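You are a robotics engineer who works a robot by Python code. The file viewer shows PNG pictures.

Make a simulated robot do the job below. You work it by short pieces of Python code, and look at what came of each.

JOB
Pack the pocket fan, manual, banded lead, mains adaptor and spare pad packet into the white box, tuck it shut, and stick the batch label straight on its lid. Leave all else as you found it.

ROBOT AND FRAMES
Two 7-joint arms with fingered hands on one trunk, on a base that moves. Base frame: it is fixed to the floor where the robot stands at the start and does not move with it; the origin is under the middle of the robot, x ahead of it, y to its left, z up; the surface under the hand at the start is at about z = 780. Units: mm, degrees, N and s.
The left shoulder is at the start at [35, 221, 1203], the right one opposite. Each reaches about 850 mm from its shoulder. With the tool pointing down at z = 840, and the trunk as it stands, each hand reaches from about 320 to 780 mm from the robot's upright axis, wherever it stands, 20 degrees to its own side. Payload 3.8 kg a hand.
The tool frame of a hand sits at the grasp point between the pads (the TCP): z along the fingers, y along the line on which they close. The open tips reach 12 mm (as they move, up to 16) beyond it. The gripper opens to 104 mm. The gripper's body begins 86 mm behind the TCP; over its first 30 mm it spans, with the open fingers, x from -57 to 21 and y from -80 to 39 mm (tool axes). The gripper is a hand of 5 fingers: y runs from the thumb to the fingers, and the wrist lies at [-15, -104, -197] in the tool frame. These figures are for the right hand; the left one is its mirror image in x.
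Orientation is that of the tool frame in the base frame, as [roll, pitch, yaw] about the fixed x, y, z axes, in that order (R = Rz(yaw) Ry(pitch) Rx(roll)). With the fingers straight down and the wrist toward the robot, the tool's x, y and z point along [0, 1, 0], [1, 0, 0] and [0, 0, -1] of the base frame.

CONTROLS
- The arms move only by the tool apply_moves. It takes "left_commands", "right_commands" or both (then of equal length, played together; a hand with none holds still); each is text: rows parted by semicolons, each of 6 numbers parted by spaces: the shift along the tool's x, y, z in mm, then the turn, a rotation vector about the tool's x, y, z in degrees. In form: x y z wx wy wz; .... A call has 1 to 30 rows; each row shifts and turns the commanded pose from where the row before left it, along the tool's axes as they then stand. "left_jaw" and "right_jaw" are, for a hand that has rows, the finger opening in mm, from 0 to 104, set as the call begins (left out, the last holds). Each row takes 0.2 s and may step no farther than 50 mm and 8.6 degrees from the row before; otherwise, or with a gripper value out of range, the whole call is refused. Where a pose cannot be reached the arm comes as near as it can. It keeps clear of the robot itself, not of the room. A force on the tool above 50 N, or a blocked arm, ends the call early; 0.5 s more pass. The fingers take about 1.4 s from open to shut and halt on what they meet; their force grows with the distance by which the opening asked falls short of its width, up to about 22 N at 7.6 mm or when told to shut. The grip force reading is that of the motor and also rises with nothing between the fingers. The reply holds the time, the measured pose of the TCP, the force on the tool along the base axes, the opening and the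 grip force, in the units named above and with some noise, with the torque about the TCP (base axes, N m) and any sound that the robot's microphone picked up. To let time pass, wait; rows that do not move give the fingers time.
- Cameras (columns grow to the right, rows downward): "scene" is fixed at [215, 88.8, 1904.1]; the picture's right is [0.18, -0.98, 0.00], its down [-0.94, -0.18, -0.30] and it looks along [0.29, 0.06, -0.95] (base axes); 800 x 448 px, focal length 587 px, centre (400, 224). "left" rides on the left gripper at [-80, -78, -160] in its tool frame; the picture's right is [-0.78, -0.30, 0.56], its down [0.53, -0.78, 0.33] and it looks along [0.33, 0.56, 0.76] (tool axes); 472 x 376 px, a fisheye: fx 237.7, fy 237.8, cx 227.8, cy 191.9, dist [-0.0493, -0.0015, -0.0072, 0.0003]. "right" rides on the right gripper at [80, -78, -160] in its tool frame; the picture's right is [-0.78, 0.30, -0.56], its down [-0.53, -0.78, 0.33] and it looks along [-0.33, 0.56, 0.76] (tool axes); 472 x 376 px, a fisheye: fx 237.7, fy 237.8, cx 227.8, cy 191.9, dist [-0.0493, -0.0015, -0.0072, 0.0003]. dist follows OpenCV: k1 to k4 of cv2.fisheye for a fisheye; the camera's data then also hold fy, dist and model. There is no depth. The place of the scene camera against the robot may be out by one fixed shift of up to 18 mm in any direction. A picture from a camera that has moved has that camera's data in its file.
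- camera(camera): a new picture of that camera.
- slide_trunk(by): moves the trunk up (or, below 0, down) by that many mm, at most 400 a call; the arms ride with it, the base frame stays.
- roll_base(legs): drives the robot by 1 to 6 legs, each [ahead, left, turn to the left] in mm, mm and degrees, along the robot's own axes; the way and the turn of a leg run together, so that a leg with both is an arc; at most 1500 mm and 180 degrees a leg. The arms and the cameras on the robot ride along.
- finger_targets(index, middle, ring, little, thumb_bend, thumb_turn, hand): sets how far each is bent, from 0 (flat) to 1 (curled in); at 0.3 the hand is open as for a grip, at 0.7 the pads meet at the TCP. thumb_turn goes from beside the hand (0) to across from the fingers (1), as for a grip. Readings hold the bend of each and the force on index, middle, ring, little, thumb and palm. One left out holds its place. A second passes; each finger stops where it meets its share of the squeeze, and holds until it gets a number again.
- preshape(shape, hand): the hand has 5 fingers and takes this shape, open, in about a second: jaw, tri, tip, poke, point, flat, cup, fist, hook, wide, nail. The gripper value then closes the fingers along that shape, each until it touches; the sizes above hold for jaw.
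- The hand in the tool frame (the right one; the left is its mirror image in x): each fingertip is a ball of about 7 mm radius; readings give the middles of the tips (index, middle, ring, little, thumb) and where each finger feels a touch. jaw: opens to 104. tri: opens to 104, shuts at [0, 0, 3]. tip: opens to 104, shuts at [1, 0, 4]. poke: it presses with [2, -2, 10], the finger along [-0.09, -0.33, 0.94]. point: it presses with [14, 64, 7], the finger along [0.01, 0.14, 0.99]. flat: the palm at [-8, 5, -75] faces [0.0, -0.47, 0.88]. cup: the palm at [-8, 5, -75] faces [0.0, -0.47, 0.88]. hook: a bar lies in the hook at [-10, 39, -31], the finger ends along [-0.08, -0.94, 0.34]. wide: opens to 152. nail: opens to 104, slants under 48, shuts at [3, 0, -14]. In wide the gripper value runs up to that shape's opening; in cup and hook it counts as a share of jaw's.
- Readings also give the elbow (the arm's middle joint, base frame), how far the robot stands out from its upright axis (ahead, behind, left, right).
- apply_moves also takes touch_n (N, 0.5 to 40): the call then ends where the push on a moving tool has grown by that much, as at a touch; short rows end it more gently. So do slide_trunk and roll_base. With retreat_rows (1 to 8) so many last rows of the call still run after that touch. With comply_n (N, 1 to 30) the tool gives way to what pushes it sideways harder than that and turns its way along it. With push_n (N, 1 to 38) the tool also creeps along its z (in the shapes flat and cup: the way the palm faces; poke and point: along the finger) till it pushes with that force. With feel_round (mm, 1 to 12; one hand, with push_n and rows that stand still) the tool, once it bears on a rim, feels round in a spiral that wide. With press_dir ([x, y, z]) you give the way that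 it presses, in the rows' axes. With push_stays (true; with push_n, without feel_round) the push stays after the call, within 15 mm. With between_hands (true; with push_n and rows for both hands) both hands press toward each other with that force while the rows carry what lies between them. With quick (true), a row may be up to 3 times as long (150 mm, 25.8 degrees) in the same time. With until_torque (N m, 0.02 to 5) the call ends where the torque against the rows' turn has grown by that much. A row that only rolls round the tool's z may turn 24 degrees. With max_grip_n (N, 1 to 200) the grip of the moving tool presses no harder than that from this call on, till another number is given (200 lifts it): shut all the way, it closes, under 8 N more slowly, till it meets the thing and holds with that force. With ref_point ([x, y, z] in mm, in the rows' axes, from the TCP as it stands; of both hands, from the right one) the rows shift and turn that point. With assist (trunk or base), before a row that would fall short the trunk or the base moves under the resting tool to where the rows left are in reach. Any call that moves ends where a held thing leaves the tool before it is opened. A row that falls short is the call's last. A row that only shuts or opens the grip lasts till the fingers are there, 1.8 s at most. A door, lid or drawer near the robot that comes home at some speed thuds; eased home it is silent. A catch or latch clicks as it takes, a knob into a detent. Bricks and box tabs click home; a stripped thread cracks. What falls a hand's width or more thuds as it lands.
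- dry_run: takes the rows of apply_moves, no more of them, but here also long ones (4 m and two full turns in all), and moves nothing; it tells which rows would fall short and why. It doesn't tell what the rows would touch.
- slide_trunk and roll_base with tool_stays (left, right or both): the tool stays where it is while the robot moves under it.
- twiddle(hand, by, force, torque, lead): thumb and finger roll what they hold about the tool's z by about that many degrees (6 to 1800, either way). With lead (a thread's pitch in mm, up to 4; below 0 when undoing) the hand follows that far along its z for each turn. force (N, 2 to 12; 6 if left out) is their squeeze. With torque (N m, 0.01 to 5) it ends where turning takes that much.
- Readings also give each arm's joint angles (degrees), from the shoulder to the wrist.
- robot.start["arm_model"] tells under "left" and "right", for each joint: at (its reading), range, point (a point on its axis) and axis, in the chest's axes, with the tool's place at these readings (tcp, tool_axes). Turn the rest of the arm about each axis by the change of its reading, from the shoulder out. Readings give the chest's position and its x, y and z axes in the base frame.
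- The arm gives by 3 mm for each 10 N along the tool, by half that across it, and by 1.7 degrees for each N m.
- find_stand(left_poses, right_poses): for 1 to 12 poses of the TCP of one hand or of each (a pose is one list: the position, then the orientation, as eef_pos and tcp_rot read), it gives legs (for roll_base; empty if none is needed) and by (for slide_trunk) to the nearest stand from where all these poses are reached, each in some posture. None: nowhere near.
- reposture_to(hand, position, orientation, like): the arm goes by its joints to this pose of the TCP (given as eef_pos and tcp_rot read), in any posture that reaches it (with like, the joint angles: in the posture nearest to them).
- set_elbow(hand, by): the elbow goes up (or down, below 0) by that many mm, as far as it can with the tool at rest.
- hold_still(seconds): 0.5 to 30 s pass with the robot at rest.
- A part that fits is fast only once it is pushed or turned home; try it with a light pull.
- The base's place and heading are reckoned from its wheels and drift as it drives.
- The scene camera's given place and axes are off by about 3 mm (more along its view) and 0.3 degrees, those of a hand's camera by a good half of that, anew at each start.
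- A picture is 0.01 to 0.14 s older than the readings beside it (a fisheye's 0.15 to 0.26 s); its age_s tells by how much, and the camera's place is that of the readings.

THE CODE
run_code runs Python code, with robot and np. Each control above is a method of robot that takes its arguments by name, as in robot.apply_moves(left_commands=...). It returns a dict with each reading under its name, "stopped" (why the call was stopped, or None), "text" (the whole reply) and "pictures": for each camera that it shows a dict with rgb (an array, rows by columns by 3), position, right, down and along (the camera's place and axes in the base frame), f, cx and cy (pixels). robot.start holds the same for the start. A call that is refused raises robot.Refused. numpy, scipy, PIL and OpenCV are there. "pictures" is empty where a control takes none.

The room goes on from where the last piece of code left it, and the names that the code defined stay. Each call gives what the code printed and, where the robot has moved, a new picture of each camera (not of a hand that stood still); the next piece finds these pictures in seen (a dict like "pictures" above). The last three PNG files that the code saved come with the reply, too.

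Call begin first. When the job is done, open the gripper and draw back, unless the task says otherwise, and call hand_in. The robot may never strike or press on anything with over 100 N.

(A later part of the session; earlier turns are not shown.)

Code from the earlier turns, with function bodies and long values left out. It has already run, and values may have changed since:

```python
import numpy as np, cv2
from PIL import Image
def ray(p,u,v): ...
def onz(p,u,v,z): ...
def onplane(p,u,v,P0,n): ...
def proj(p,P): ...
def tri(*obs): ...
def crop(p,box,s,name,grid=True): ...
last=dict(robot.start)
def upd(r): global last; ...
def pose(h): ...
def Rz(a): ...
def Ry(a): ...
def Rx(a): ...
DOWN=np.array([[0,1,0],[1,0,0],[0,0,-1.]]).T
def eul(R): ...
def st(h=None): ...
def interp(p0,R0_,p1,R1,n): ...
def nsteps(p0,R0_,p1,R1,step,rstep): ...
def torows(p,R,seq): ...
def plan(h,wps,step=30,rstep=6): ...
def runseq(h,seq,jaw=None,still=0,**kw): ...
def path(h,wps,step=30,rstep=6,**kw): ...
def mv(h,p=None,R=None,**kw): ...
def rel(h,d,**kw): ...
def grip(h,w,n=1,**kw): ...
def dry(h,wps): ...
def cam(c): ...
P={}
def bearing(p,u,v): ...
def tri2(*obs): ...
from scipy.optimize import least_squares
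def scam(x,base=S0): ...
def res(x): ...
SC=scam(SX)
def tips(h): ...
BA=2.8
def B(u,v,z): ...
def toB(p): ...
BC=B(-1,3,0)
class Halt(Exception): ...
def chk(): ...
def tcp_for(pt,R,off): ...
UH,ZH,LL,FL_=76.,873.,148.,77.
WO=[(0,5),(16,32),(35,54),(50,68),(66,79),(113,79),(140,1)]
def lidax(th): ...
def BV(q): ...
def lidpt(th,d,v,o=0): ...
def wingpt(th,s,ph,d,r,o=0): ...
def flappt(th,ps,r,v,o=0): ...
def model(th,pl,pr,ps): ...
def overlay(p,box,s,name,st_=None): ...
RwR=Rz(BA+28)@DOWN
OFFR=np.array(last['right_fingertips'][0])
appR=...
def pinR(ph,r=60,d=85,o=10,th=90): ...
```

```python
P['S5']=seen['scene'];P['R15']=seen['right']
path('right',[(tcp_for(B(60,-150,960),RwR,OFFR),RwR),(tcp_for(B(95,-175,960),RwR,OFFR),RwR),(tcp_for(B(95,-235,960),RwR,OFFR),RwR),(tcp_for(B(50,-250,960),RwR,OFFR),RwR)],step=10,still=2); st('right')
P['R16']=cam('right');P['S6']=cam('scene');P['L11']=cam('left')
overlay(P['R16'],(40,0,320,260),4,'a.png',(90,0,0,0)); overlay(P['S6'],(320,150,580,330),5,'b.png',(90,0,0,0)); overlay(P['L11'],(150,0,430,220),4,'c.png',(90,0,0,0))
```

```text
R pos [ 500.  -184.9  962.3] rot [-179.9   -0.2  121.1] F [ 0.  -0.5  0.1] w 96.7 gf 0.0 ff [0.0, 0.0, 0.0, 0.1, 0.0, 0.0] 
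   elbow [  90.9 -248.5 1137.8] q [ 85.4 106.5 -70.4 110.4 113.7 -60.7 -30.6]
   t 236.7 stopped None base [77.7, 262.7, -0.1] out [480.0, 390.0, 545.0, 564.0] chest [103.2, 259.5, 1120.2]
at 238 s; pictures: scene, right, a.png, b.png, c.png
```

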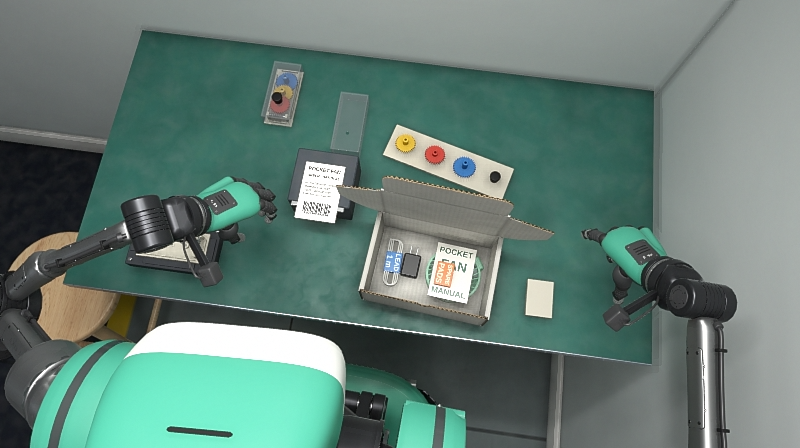

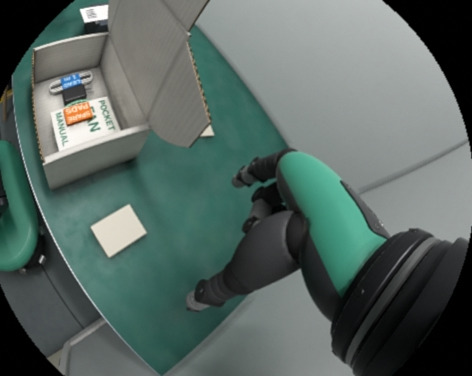

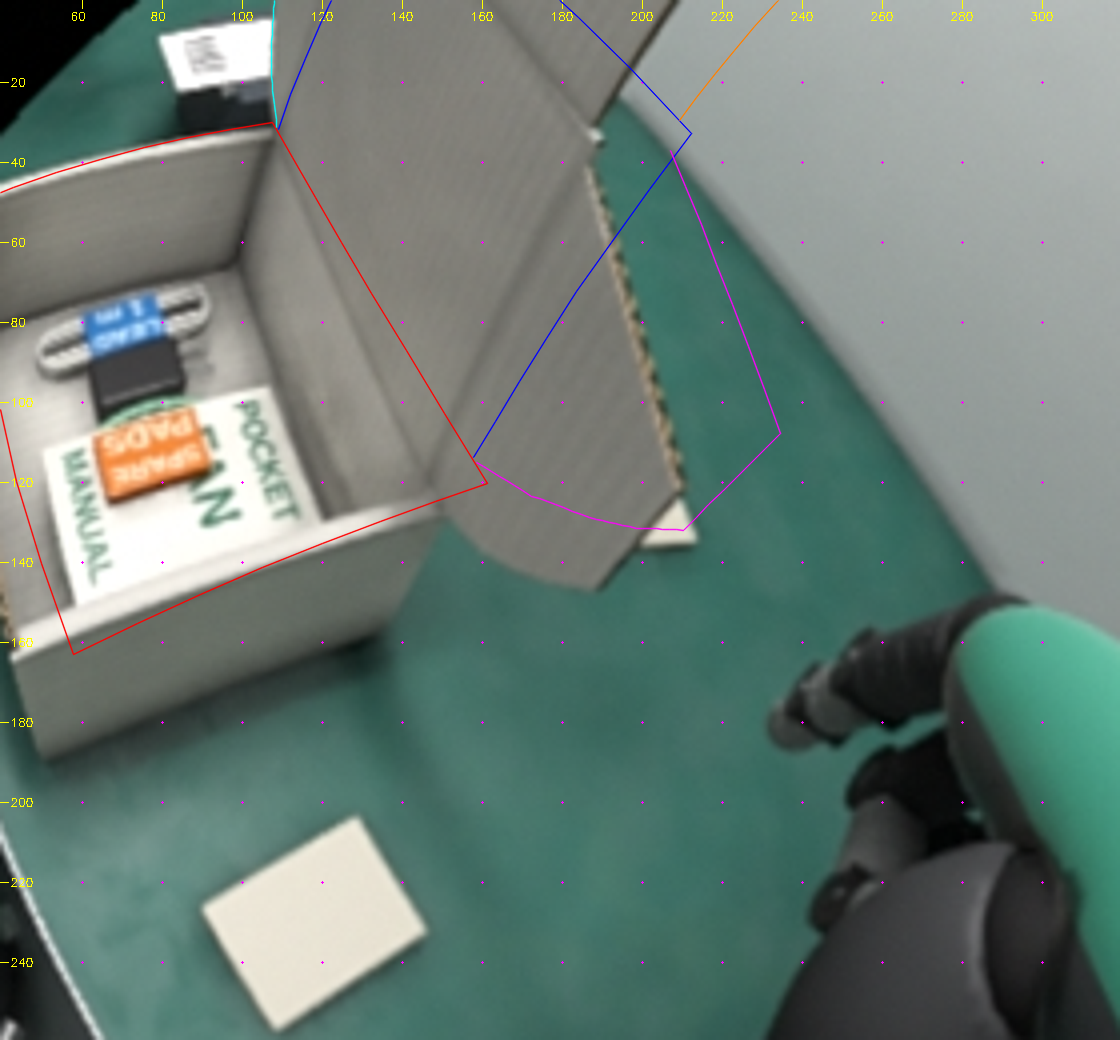

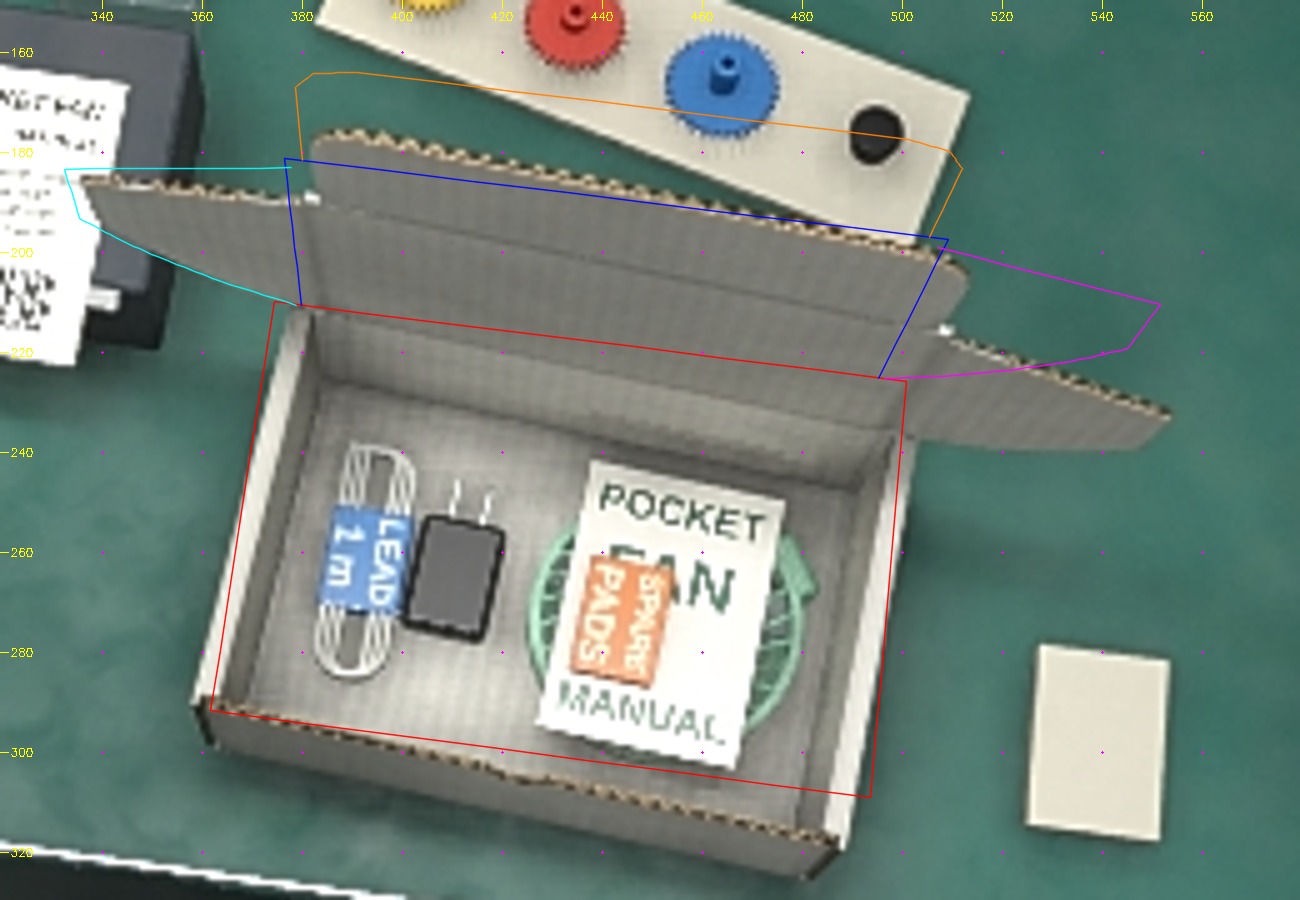

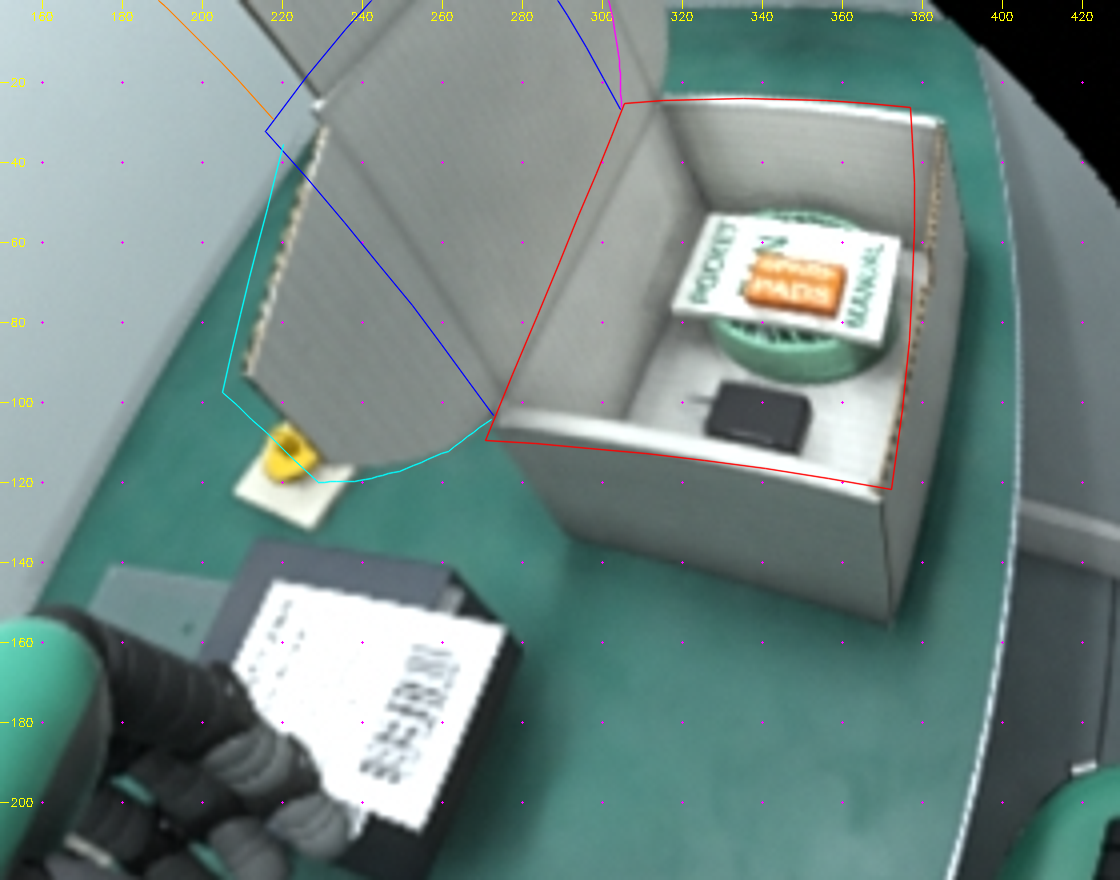

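```python
def feat(n,th,pl,pr,ps):
    D=dict(FL=(-78,117.5,870.5),FR=(-78,-117.5,870.5),BL=(76,117.5,870.5),BR=(76,-117.5,870.5),FLb=(-78,116.5,780.5),FRb=(-78,-116.5,780.5))
    if n in D: return np.array(D[n],float)
    return dict(TL=lambda:lidpt(th,148,105),TR=lambda:lidpt(th,148,-105),
     WLt=lambda:wingpt(th,1,pl,113,79),WLc=lambda:wingpt(th,1,pl,65,79),WRt=lambda:wingpt(th,-1,pr,112,80),WRc=lambda:wingpt(th,-1,pr,63,80),
     PL=lambda:flappt(th,ps,71,95),PR=lambda:flappt(th,ps,71,-95))[n]()
STATE=[90,0,0,0]
def fit(obs,x0=None,setit=True):
    global BC,BA,STATE
    x0=np.r_[BC[0],BC[1],BA,STATE if x0 is None else x0].astype(float)
    def res(x):
        out=list((x-x0)*0.01)
        for p,n,u,v in obs:
            q=np.array([x[0],x[1],0])+Rz(x[2])@feat(n,*x[3:])
            pp=p if p.get('model')=='fisheye' else SC
            out+=list((proj(pp,q)-(u,v))*(1 if pp is p else 1.5))
        return out
    s=least_squares(res,x0); print('pose',s.x[:3],'lid,wL,wR,flap',s.x[3:],'res',np.round(np.abs(s.fun[7:]).max(),1))
    if setit: BC=np.array([s.x[0],s.x[1],0]);BA=s.x[2];STATE=list(s.x[3:])
    return s.x
S6,R16,L11=P['S6'],P['R16'],P['L11']
fit([(S6,'FL',358.2,290),(S6,'FR',488.5,319),(S6,'TL',381,188.7),(S6,'TR',510,215.5),(S6,'WLt',335.5,185.5),(S6,'WRt',553.7,232.3),(S6,'PR',511.5,202),(S6,'PL',383.5,177.5),
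 (R16,'FR',42.5,164),(R16,'FRb',51,189),(R16,'TR',190,34),(R16,'WRt',210.5,121),(R16,'WRc',189,147),(L11,'FL',369.5,124.5),(L11,'FR',385,29.5),(L11,'TL',228,26),(L11,'WLt',211,93),(L11,'WLc',232,116)])
S5,R15=P['S5'],P['R15']
fit([(S5,'FL',358.2,290),(S5,'FR',488.5,319),(S5,'WLt',332.5,200.5),(R15,'TR',240,129),(R15,'WRc',234,234),(R15,'PR',281,55),(S5,'TR',505,237)],setit=False)
```

```text
pose [478.8  90.9  -2.2] lid,wL,wR,flap [84.9  1.   2.3 -0.7] res 1.9
pose [478.2  91.4  -2.3] lid,wL,wR,flap [71.8  0.2 11.2 -1. ] res 1.7
at 238 s; pictures: none, as the robot has not moved
```

```python
for n,uv,z in [('adFL',(400.5,273.5),803),('adFR',(416,277.5),803),('leadF',(389,285),792),('leadFR',(396.5,280),792),('manFL',(426.7,294),813),('fanL',(425.3,274),808)]: print(n,toB(onz(SC,*uv,z)))
upd(robot.preshape(shape='poke',hand='left')); print(last['left_fingertips'],last['left_bend'])
OFFL=np.array(last['left_fingertips'][0])
Rh=Rz(BA)@Rx(6)@Rz(-80)@DOWN
wp=[([468,330,950],Rz(-60)@DOWN),(tcp_for(B(-38,120,925),Rh,OFFL),Rh),(tcp_for(B(-40,40,915),Rh,OFFL),Rh),(tcp_for(B(-42,38,830),Rh,OFFL),Rh)]
dry('left',wp+[(tcp_for(B(-42,38,790),Rh,OFFL),Rh)])
```

```text
adFL [-17.9  54.5 803. ]
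adFR [-19.1  23.9 803. ]
leadF [-42.3  71.7 792. ]
leadFR [-29.7  59.8 792. ]
manFL [-47.7  -2.5 813. ]
fanL [ -9.7   8.  808. ]
[[-0.6, 6.4, 4.7], [9.2, -2.7, -44.4], [24.9, -7.5, -50.1], [38.3, -7.5, -57.0], [-9.6, 2.2, -39.4]] [0.68, 0.92, 0.92, 0.93, 1.0, 0.95]
every row is in reach
left fingertips at the last pose, as now bent (base frame): [[438.0, 133.0, 790.0], [448.0, 137.0, 842.0], [463.0, 141.0, 849.0], [476.0, 143.0, 857.0], [432.0, 133.0, 835.0]]
at 242 s; pictures: scene, left
```

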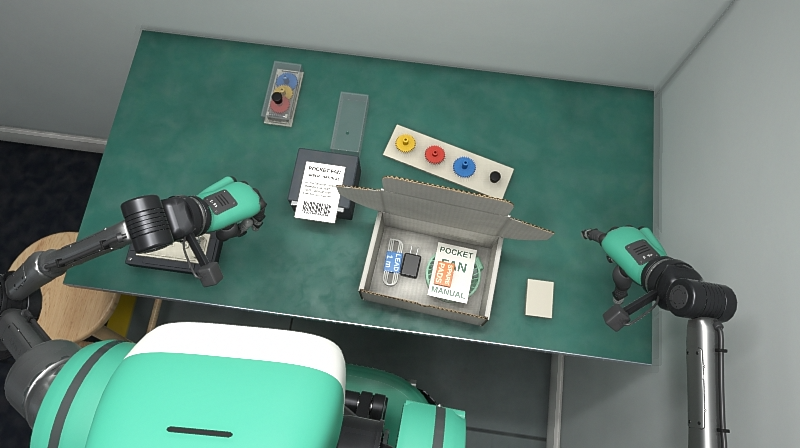

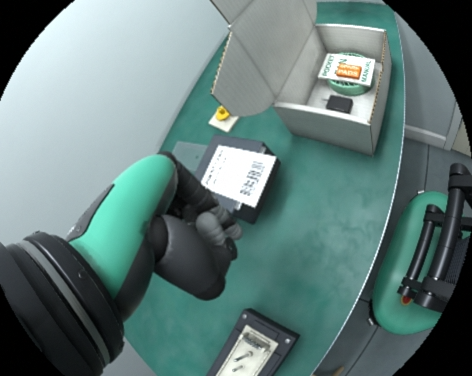

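```python
Rh=Rz(BA)@Rx(6)@Rz(-88)@DOWN
wp=[([468,330,950],Rz(-60)@DOWN),(tcp_for(B(-32,120,925),Rh,OFFL),Rh),(tcp_for(B(-36,38,915),Rh,OFFL),Rh)]
path('left',wp,step=25); chk()
mv('left',tcp_for(B(-37,36,805),Rh,OFFL),Rh,step=8,touch_n=4); st('left'); chk()
mv('left',tcp_for(B(-37,36,785),Rh,OFFL),Rh,step=2,touch_n=3); st('left'); print(toB(tips('left')[0]))
def press(h,n,rows=8,stay=True):
    R=pose(h)[1]
    return upd(robot.apply_moves(**{h+'_commands':'; '.join(['0 0 0 0 0 0']*rows)},push_n=n,push_stays=stay,press_dir=list(R.T@np.array([0,0,-1.]))))
press('left',9); st('left'); print(toB(tips('left')[0]))
```

```text
L pos [445.  136.2 809.5] rot [-173.7   -0.1    0. ] F [ 0.4  0.3 -0.5] w 0.0 gf 0.0 ff [0.0, 0.1, 0.0, 0.1, 0.0, 0.0] 
   elbow [369.8 523.6 932.5] q [ 60.2  13.7 -68.2 105.6  59.6 -77.5 -11.4]
   t 252.6 stopped None base [77.7, 262.7, -0.1] out [480.0, 390.0, 334.0, 564.0] chest [103.2, 259.4, 1120.2]
STOP: stopped in row 10 (left hand): the force on the tool changed by as much as was asked; the commanded pose now lies on the row's line, as far along as the tool got
L pos [442.4 132.8 794.4] rot [-174.5   -0.3   -0.4] F [-0.1  0.4  0.2] w 0.0 gf 0.1 ff [0.2, 0.0, 0.0, 0.0, 0.1, 0.1] 
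   elbow [364.9 525.1 929. ] q [ 58.7  14.2 -69.1 104.9  58.5 -75.2 -12.8]
   t 255.6 stopped stopped in row 10 (left hand): the force on the tool changed by as much as was asked; the commanded pose now lies on the row's line, as far along as the tool got base [77.7, 262.7, -0.1] out [480.0, 390.0, 334.0, 564.0] chest [103.2, 259.4, 1120.2]
[-39.9  39.6 790.6]
L pos [443.4 131.5 793.9] rot [-174.8   -0.4   -0.3] F [ 0.2 -0.6  9.5] w 0.0 gf 0.0 ff [9.6, 0.0, 0.0, 0.0, 0.0, 0.0] 
   elbow [366.2 525.4 926.6] q [ 58.5  14.  -69.1 104.6  58.3 -74.7 -13. ]
   t 257.9 stopped None base [77.7, 262.7, -0.1] out [480.0, 390.0, 334.0, 564.0] chest [101.8, 261.1, 1120.2]
   ! left_touch: [[-4.7, 2.0, 10.1], -, -, -, -]
[-40.2  40.2 791. ]
at 258 s; pictures: scene, left
```

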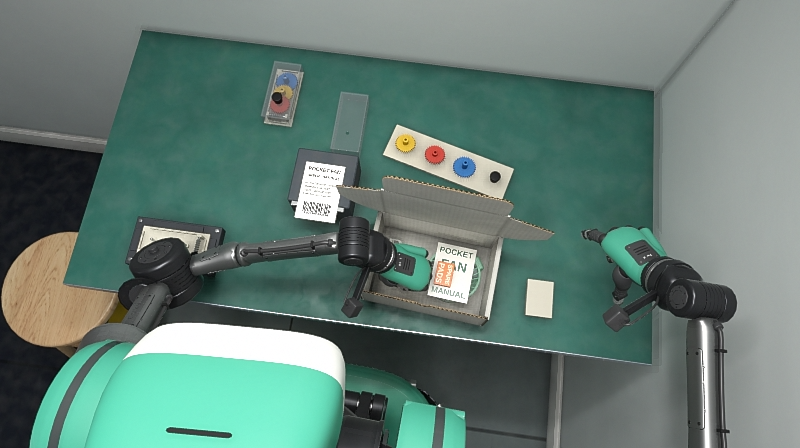

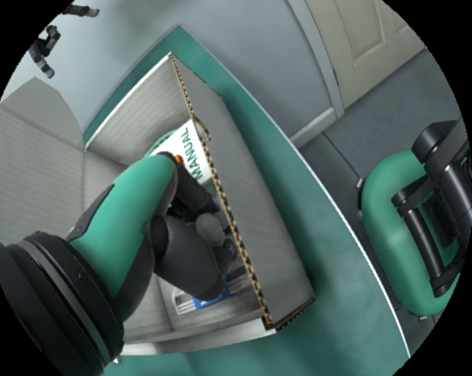

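```python
HS=np.array([[0,0,1],[0,-1,0],[1,0,0.]]).T
upd(robot.finger_targets(hand='right',index=0.3,middle=0.95,ring=0.95,little=0.95,thumb_bend=0.3,thumb_turn=0.0)); print(last['right_fingertips'],last['right_bend']); st()
OFFR=np.array(last['right_fingertips'][0])
RsR=Rz(BA+58)@Ry(30)@HS
def wrist(p,R,h='right'): return np.array(p)+R@np.array([-15 if h=='right' else 15,-104,-197])
def campos(p,R,h='right'): return np.array(p)+R@np.array([80 if h=='right' else -80,-78,-160])
def pinR(ph,r=62,d=58,o=10,th=85): return (tcp_for(BV(wingpt(th,-1,ph,d,r,o)),RsR,OFFR),RsR)
appR=[(tcp_for(B(50,-225,935),RsR,OFFR),RsR),(tcp_for(B(98,-212,932),RsR,OFFR),RsR),(tcp_for(B(98,-170,932),RsR,OFFR),RsR)]
for w in appR+[pinR(0),pinR(90),pinR(140)]: print(w[0],wrist(*w),campos(*w))
dry('right',appR+[pinR(ph) for ph in range(0,161,20)])
```

```text
[[5.8, 57.8, 3.1], [-8.7, -10.2, -46.0], [-24.4, -12.8, -55.5], [-35.2, -12.3, -62.5], [13.3, -60.0, 1.0]] [0.3, 0.94, 0.96, 0.97, 0.3, 0.89]
L pos [443.2 132.8 794.5] rot [-174.8   -0.4   -0.3] F [-0.4  1.9  9.4] w 0.0 gf 0.1 ff [9.8, 0.0, 0.1, 0.0, 0.0, 0.1] 
   elbow [365.4 523.8 927.9] q [ 58.5  14.2 -69.1 104.8  58.4 -74.9 -13. ]
R pos [ 499.6 -184.6  962.7] rot [-179.9   -0.2  121.1] F [ 0.5 -0.6 -0.5] w 104.1 gf 0.1 ff [0.0, 0.0, 0.0, 0.1, 0.0, 0.0] 
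   elbow [  90.9 -248.5 1137.8] q [ 85.4 106.5 -70.3 110.4 113.7 -60.8 -30.5]
   t 261.5 stopped None base [77.7, 262.7, -0.1] out [477.0, 390.0, 334.0, 564.0] chest [101.8, 261.1, 1120.2]
   ! left_touch: [[-5.4, 3.7, 10.8], -, -, -, -]
[ 469.2 -108.   931.5] [ 283.1 -196.9 1017. ] [ 349.3 -145.7 1080.8]
[517.7 -96.8 928.5] [ 331.6 -185.7 1014. ] [ 397.8 -134.5 1077.8]
[519.3 -54.8 928.5] [ 333.2 -143.7 1014. ] [ 399.4  -92.6 1077.8]
[502.3 -50.2 928.2] [ 316.2 -139.1 1013.7] [ 382.4  -87.9 1077.5]
[432.6   4.5 921.9] [ 246.5  -84.4 1007.4] [ 312.7  -33.2 1071.2]
[449.   55.  923.2] [ 262.9  -33.9 1008.7] [ 329.1   17.3 1072.4]
right hand would fall short: row 9, 10, 11, 12, 13, 14, 15 (row 9: joint 4 at its end (1 is at the shoulder); short by 17.0 mm and 0.0 degrees; the last pose is in reach with the trunk moved by 100.0 mm; with assist the robot looks for a place from which the rows are in reach)
right fingertips at the last pose, as now bent (base frame): [[517.0, 41.0, 928.0], [433.0, 37.0, 940.0], [422.0, 26.0, 932.0], [416.0, 17.0, 925.0], [421.0, 109.0, 935.0]]
at 262 s; pictures: scene, right
```

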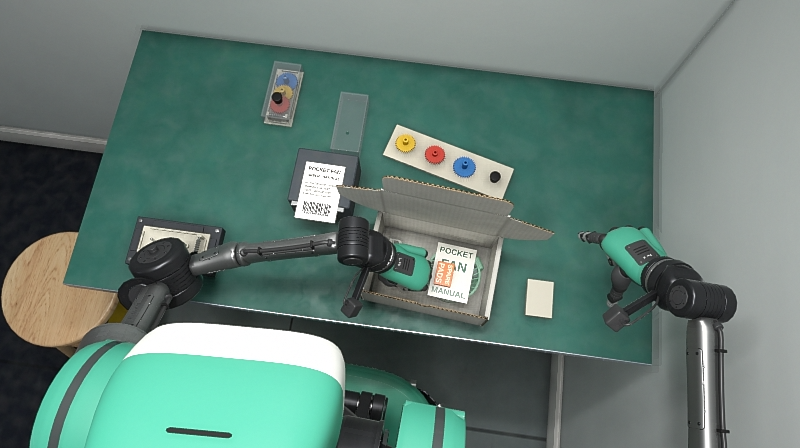

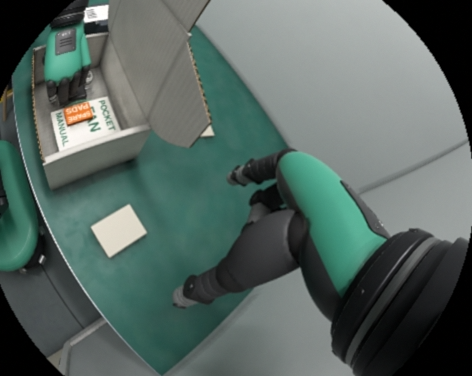

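```python
upd(robot.hold_still(seconds=1.5)); print(last['right_fingertips'],last['right_bend'])
def RR(h,p=30): return Rz(BA+h)@Ry(p)@HS
def pinR(ph,r=62,d=58,o=10,th=85):
    R=RR(np.interp(ph,[0,40,100,160],[70,80,92,92])); return (tcp_for(BV(wingpt(th,-1,ph,d,r,o)),R,OFFR),R)
RsR=RR(70)
appR=[(tcp_for(B(50,-225,935),RsR,OFFR),RsR),(tcp_for(B(98,-212,932),RsR,OFFR),RsR),(tcp_for(B(98,-170,932),RsR,OFFR),RsR)]
for w in appR+[pinR(0),pinR(90),pinR(140)]: print(w[0],wrist(*w),campos(*w))
dry('right',appR+[pinR(ph) for ph in range(0,161,20)])
```

```text
[[5.8, 57.8, 3.1], [-8.7, -12.0, -48.8], [-23.8, -14.0, -53.8], [-33.9, -13.3, -60.2], [27.8, -60.7, -1.5]] [0.3, 0.95, 0.95, 0.95, 0.32, 0.83]
[ 464.5 -119.2  931.5] [ 301.  -244.8 1017. ] [ 355.1 -181.  1080.8]
[ 513.  -108.   928.5] [ 349.4 -233.7 1014. ] [ 403.5 -169.8 1077.8]
[514.6 -66.  928.5] [ 351.  -191.7 1014. ] [ 405.1 -127.9 1077.8]
[497.7 -61.4 928.2] [ 334.1 -187.1 1013.7] [ 388.2 -123.2 1077.5]
[425.6 -26.7 921.9] [ 314.9 -200.7 1007.4] [ 343.9 -122.3 1071.2]
[442.1  21.7 923.2] [ 337.6 -156.  1008.7] [ 363.8  -76.6 1072.4]
every row is in reach
right fingertips at the last pose, as now bent (base frame): [[518.0, 42.0, 929.0], [447.0, -11.0, 941.0], [445.0, -23.0, 931.0], [446.0, -33.0, 925.0], [399.0, 49.0, 949.0]]
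at 263 s; pictures: scene
```

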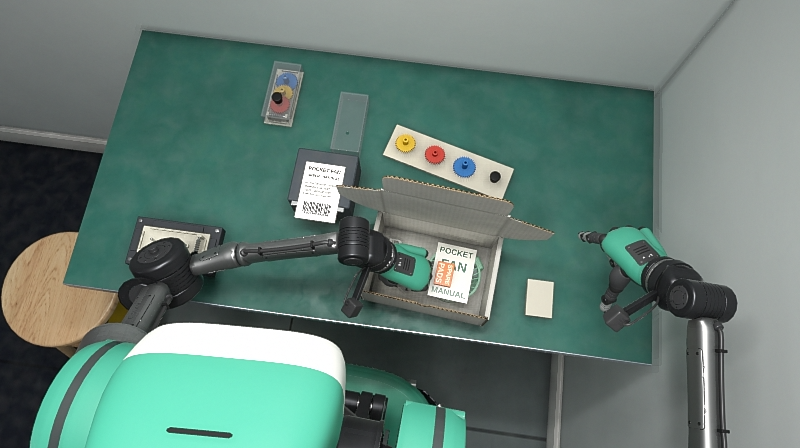

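```python
path('right',appR[:1],step=20,rstep=6,max_grip_n=200); st('right'); chk()
print(last['right_fingertips'],last['right_bend'])
OFFR=np.array(last['right_fingertips'][0])
path('right',appR[1:],step=12,still=2); st(); print([toB(t) for t in tips('right')])
overlay(cam('right'),(90,0,370,300),4,'a.png',STATE); overlay(cam('scene'),(320,130,620,330),4,'b.png',STATE)
```

```text
R pos [ 465.5 -116.   932.1] rot [-179.9  -59.9   67.7] F [0.1 0.  0. ] w 140.4 gf 0.0 ff [0.0, 0.1, 0.0, 0.0, 0.1, 0.0] 
   elbow [ -16.6 -207.  1101.8] q [ 100.8  128.1 -107.5  125.7  145.1  -28.    -3.9]
   t 266.3 stopped None base [77.8, 262.7, -0.1] out [451.0, 390.0, 334.0, 562.0] chest [103.0, 261.8, 1118.5]
   ! left_touch: [[-5.7, -1.2, 9.9], -, -, -, -]
[[5.8, 57.8, 3.1], [-8.7, -12.0, -48.8], [-23.8, -14.0, -53.8], [-33.9, -13.3, -60.2], [106.8, -32.1, -74.5]] [0.3, 0.95, 0.95, 0.95, 0.29, 0.05]
L pos [443.2 132.1 795.2] rot [-174.7   -0.3   -0.2] F [-0.7  1.4  9.3] w 0.0 gf 0.0 ff [8.8, 0.0, 0.0, 0.0, 0.0, 0.0] 
   elbow [368.2 523.1 925.5] q [ 58.7  14.1 -68.9 105.   58.5 -75.3 -12.8]
R pos [512.2 -68.9 927.8] rot [179.9 -59.9  68. ] F [-0.5  0.3  0.6] w 142.5 gf 0.1 ff [0.0, 0.0, 0.1, 0.0, 0.1, 0.0] 
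   elbow [  37.9 -236.4 1113. ] q [  94.3  116.4 -104.   128.1  140.6  -14.7    5. ]
   t 269.0 stopped None base [77.7, 262.7, -0.1] out [499.0, 390.0, 333.0, 556.0] chest [102.7, 261.4, 1118.6]
   ! left_touch: [[-4.8, 5.5, 10.7], -, -, -, -]
[array([  95.7, -172.9,  931.3]), array([  12.3, -198.1,  944.7]), array([   6.4, -208.6,  934.2]), array([   3.5, -218.9,  928.7]), array([   8.5, -163. , 1061.7])]
at 269 s; pictures: scene, right, a.png, b.png
```

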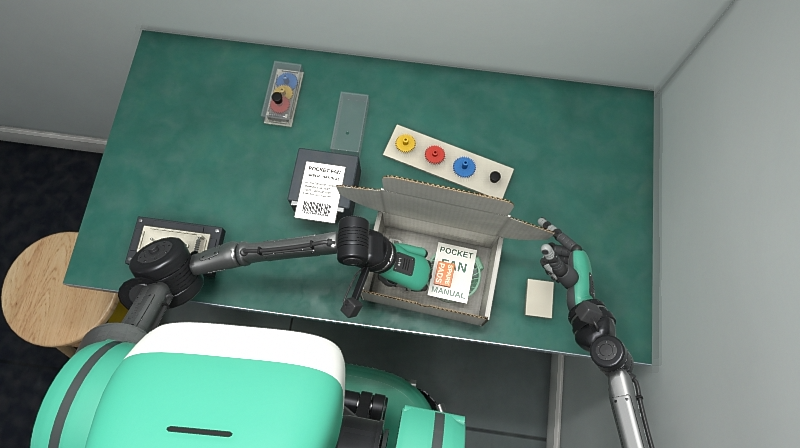

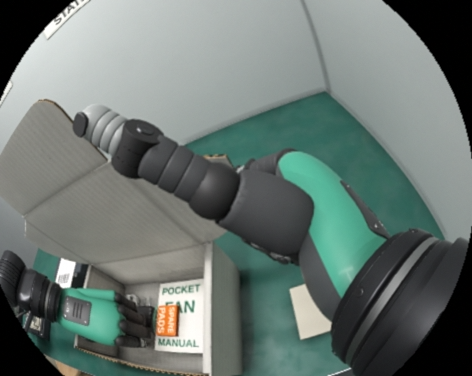

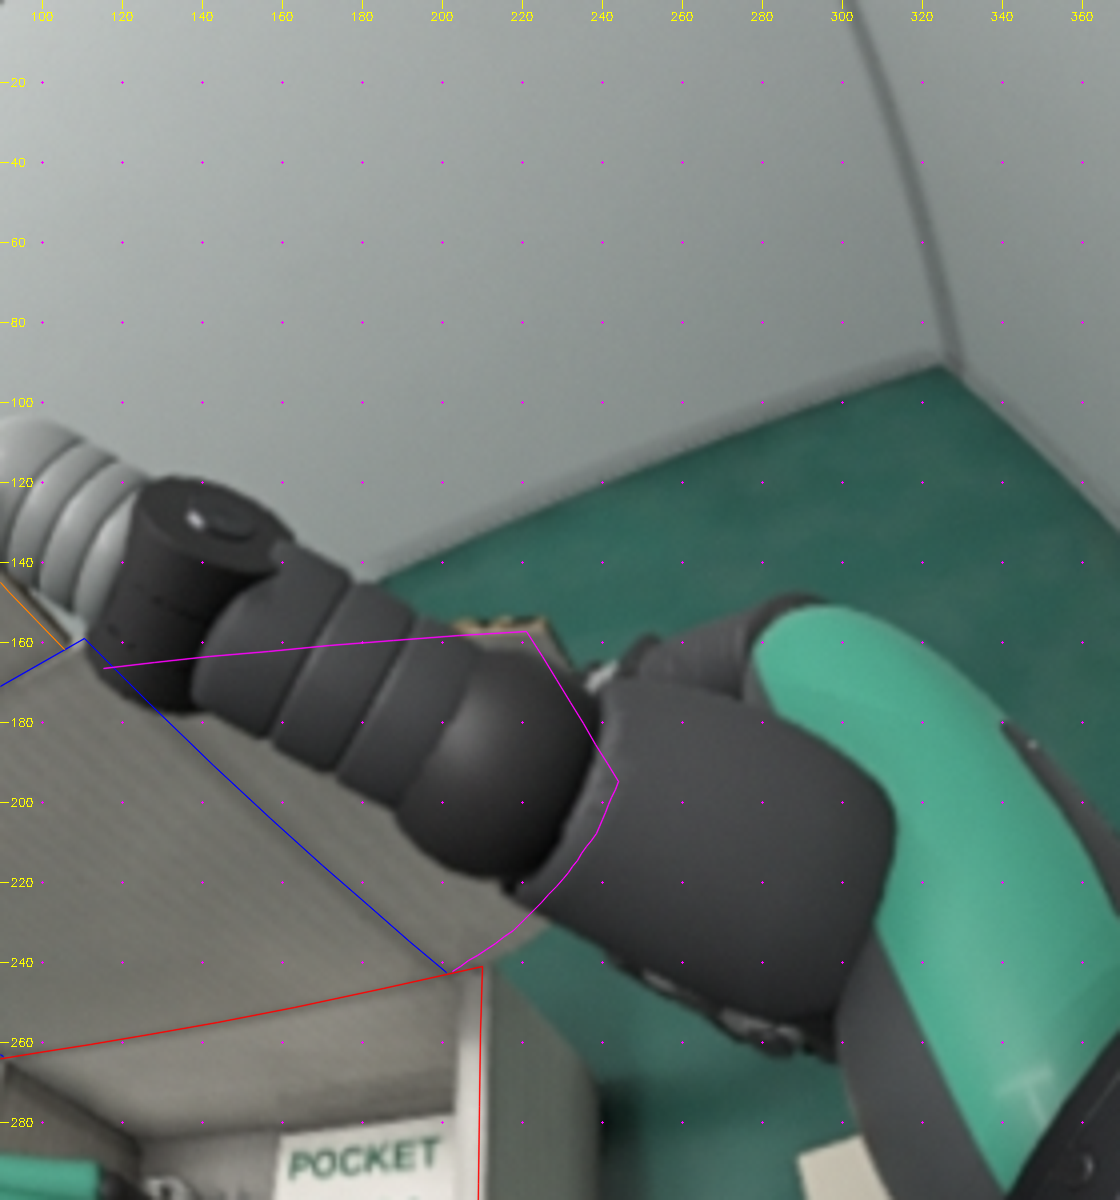

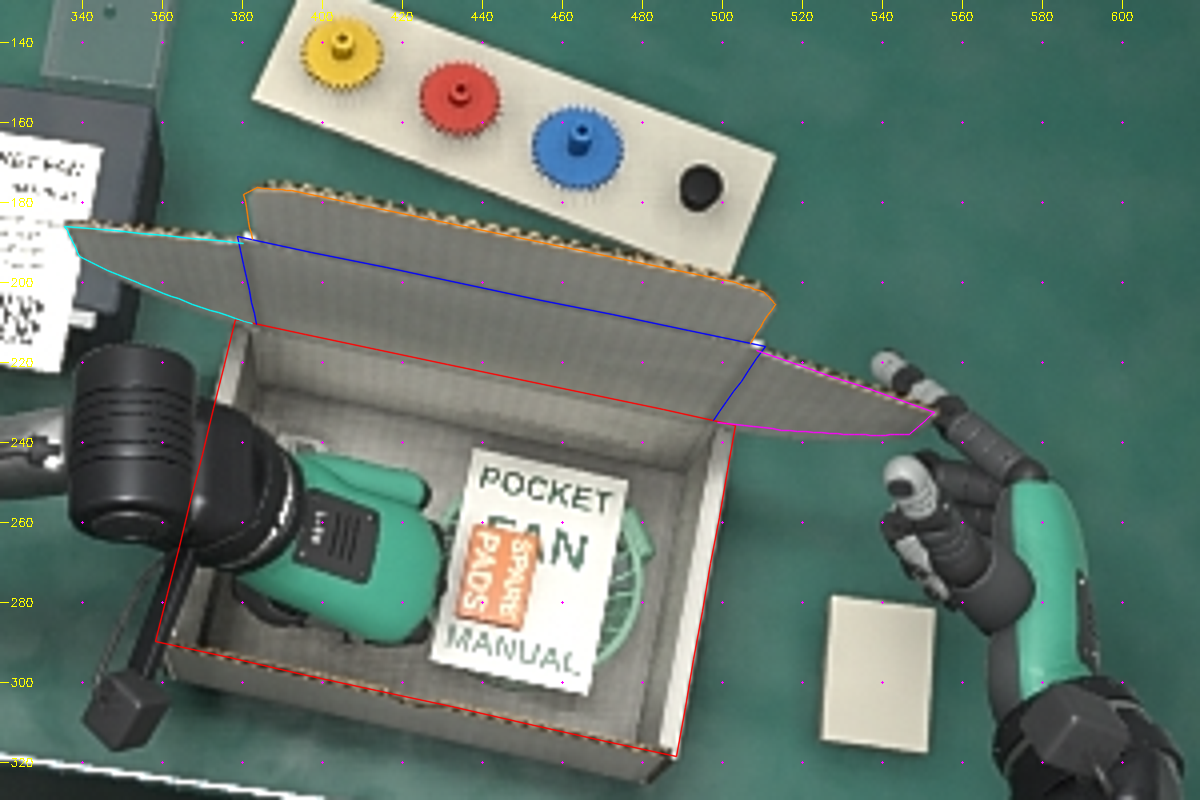

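```python
path('right',[pinR(ph) for ph in range(0,51,5)],step=6,still=3); st()
overlay(cam('right'),(20,60,320,376),3,'a.png',(85,0,50,0)); overlay(cam('scene'),(320,130,620,330),4,'b.png',(85,0,50,0))
```

```text
L pos [442.8 132.  795.3] rot [-174.8   -0.3   -0.2] F [0.4 0.8 8.9] w 0.0 gf 0.0 ff [9.6, 0.0, 0.1, 0.1, 0.0, 0.0] 
   elbow [367.6 526.1 925.7] q [ 58.6  14.  -68.9 105.   58.4 -75.2 -12.8]
R pos [445.9 -56.  923.7] rot [-179.8  -60.1   79.5] F [ 2.3 -1.3 -0.9] w 139.7 gf 1.4 ff [2.3, 0.0, 0.1, 0.0, 0.1, 0.1] 
   elbow [ -10.5 -210.5 1092.5] q [ 102.7  125.9 -111.1  129.3  144.5  -33.    -8.1]
   t 272.9 stopped None base [77.7, 262.7, -0.1] out [430.0, 390.0, 334.0, 535.0] chest [102.6, 260.6, 1117.8]
   ! left_touch: [[-5.7, 3.1, 10.4], -, -, -, -]
   ! right_touch: [[8.6, 49.1, 7.5], -, -, -, -]
at 274 s; pictures: scene, right, a.png, b.png
```

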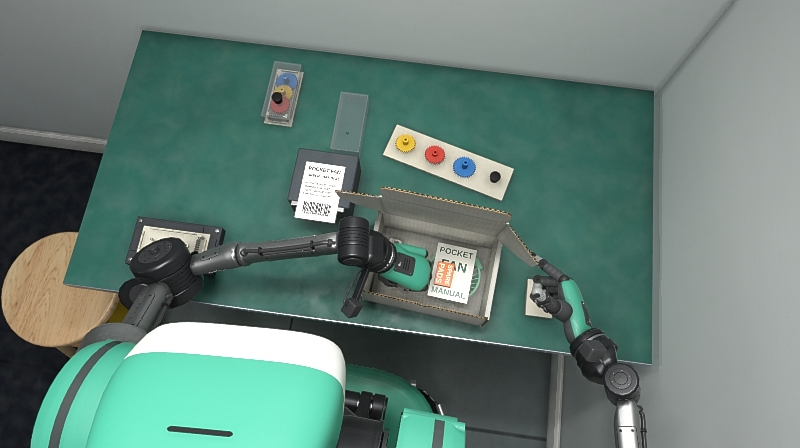

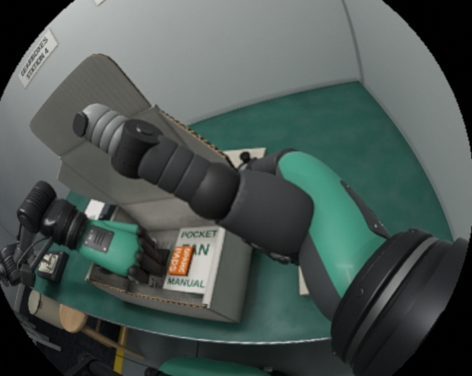

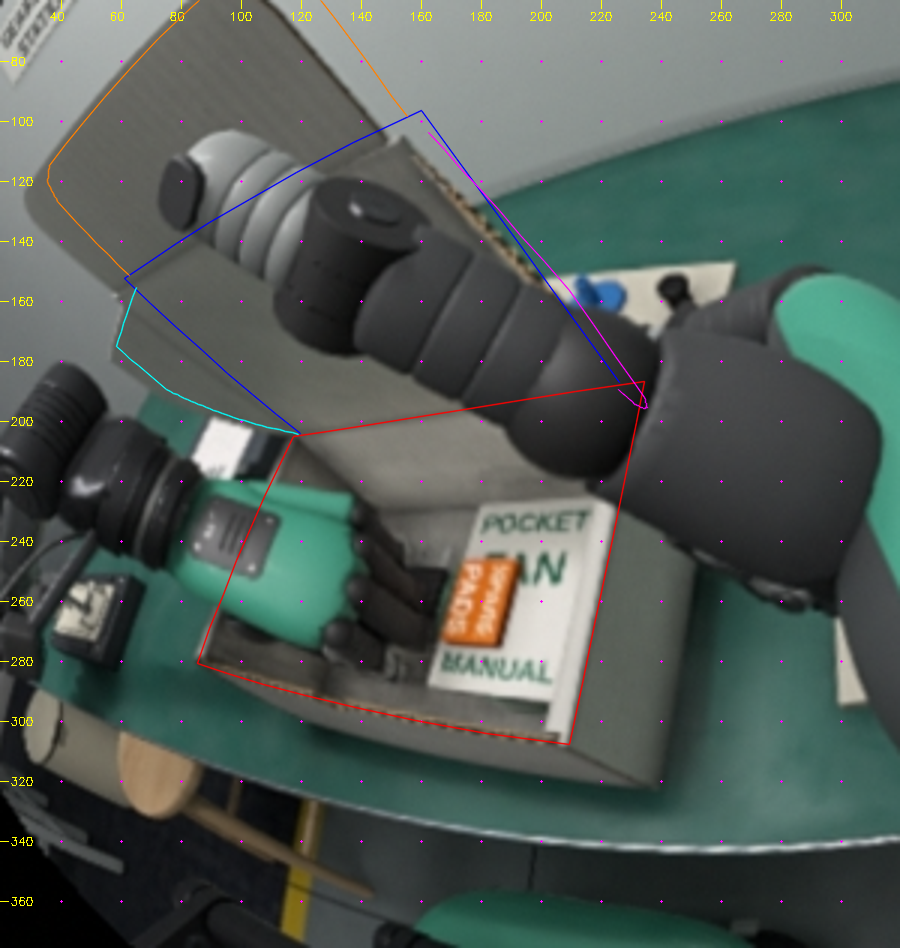

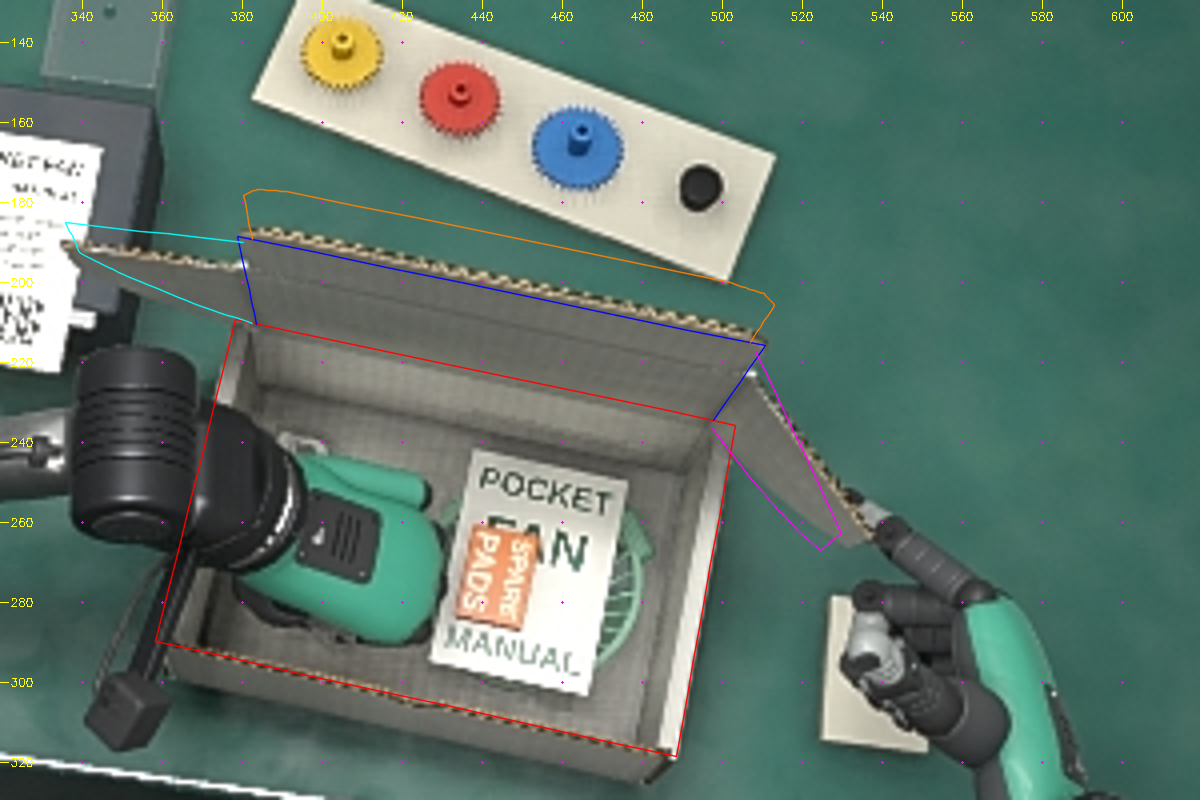

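```python
path('right',[pinR(ph,r=60,d=62,th=83,o=9) for ph in range(55,106,5)],step=6,still=3); st(); print(toB(tips('right')[0]),last['right_bend'])
overlay(cam('right'),(20,60,320,376),3,'a.png',(83,0,105,0)); overlay(cam('scene'),(320,130,620,330),4,'b.png',(83,0,105,0))
```

```text
L pos [443.7 131.5 794.6] rot [-174.7   -0.3   -0.2] F [-0.8  1.2  9.6] w 0.0 gf 0.0 ff [9.1, 0.0, 0.0, 0.0, 0.1, 0.0] 
   elbow [365.7 527.  924.7] q [ 58.6  14.1 -69.  105.   58.4 -75.2 -12.8]
R pos [426.5 -12.  925.5] rot [179.8 -60.1  90. ] F [ 0.1 -1.2 -0.3] w 145.8 gf 0.4 ff [1.1, 0.0, 0.1, 0.0, 0.0, 0.0] 
   elbow [   3.9 -219.5 1096.5] q [ 103.1  123.5 -111.9  131.9  144.5  -37.7  -10.8]
   t 277.1 stopped None base [77.7, 262.7, -0.1] out [424.0, 390.0, 334.0, 543.0] chest [102.2, 260.9, 1117.8]
   ! left_touch: [[-4.3, 4.4, 11.8], -, -, -, -]
   ! right_touch: [[4.1, 66.4, 6.7], -, -, -, -]
[  10.3 -100.5  925.9] [0.3, 0.95, 0.95, 0.95, 0.34, 0.01]
at 277 s; pictures: scene, right, a.png, b.png
```

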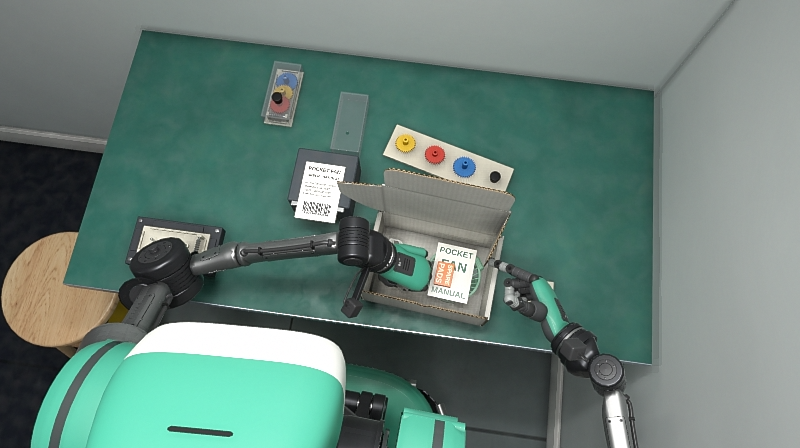

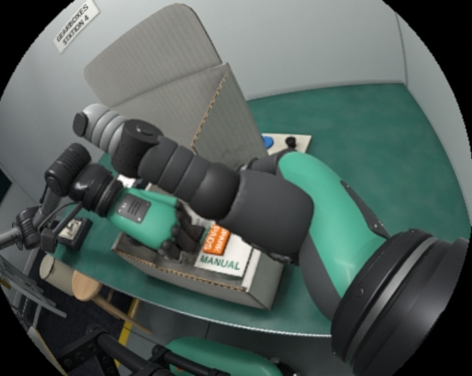

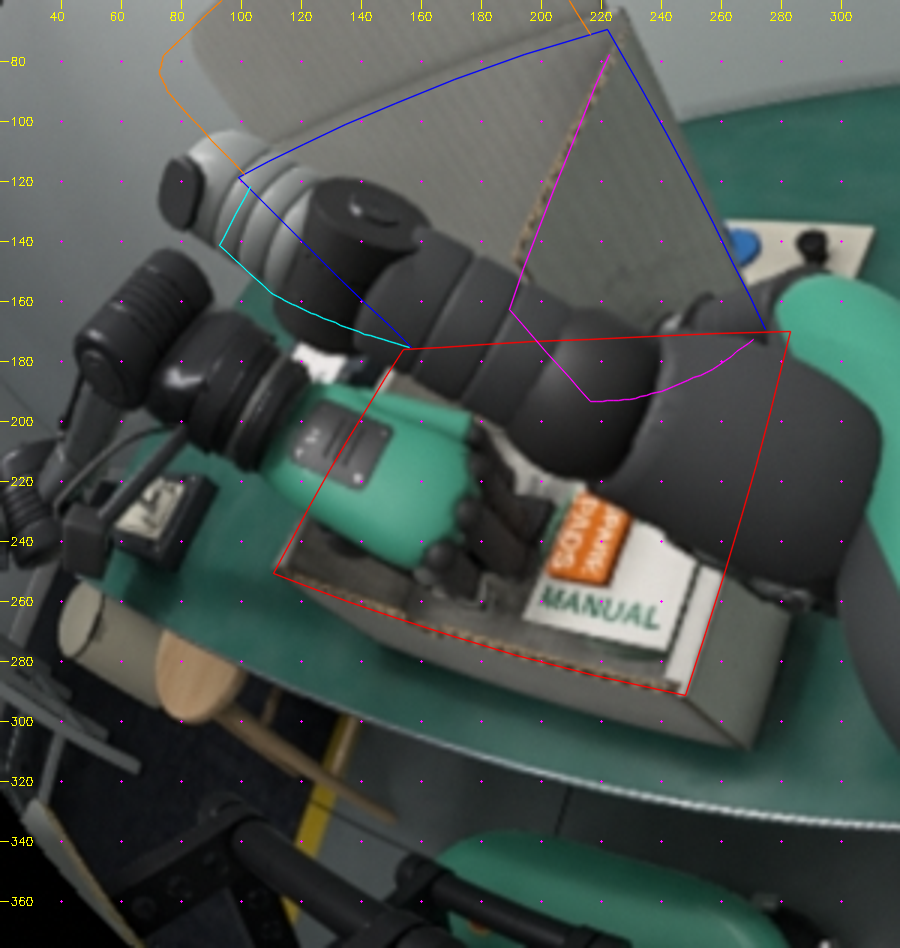

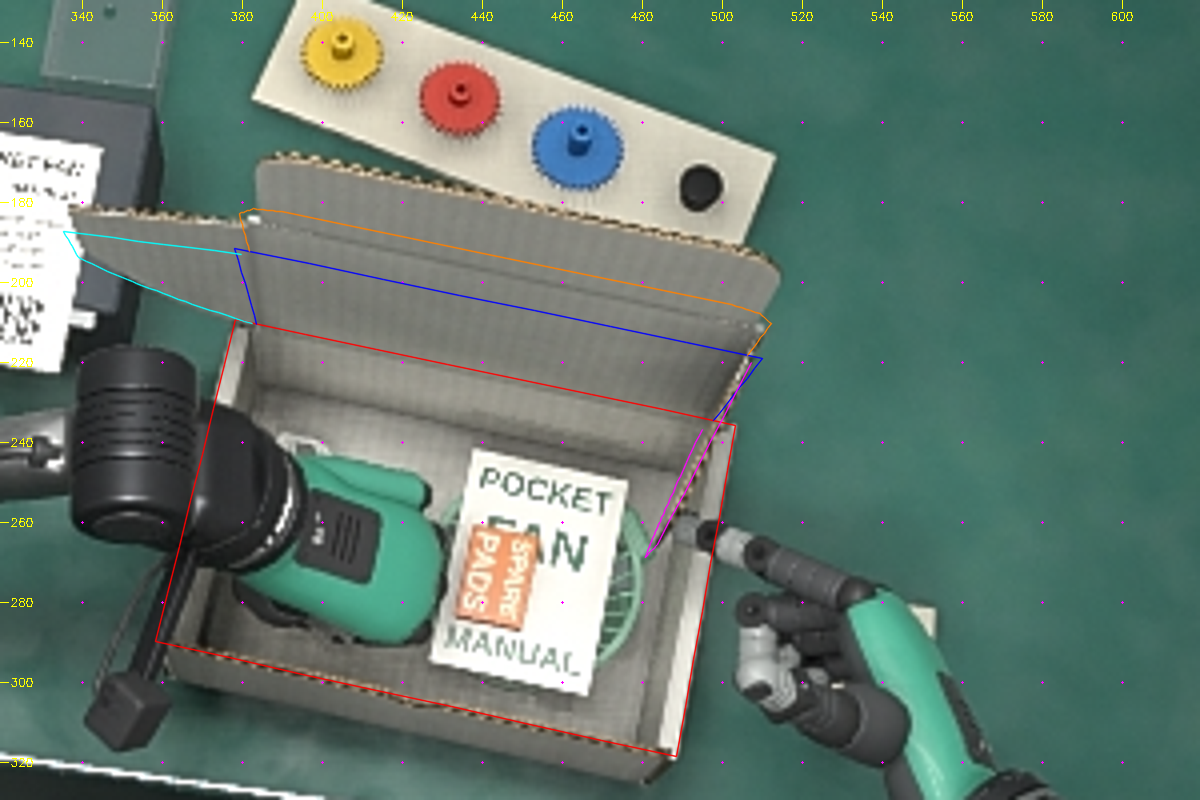

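```python
path('right',[pinR(ph,r=60,d=62,th=87,o=9) for ph in range(100,39,-10)],step=10,still=4); st('right')
overlay(cam('scene'),(440,170,600,330),6,'b.png',(87,0,60,0))
```

```text
R pos [455.6 -61.  928.9] rot [179.8 -60.1  78.3] F [ 0.5 -0.6 -1.7] w 142.9 gf 0.0 ff [0.0, 0.1, 0.0, 0.1, 0.0, 0.0] 
   elbow [  -1.7 -216.3 1094.5] q [ 102.2  124.9 -109.9  129.   144.6  -31.4   -6.6]
   t 279.9 stopped None base [77.7, 262.6, -0.1] out [444.0, 390.0, 333.0, 536.0] chest [102.3, 260.6, 1117.8]
   ! left_touch: [[-5.7, 2.0, 10.5], -, -, -, -]
at 280 s; pictures: scene, right, b.png
```

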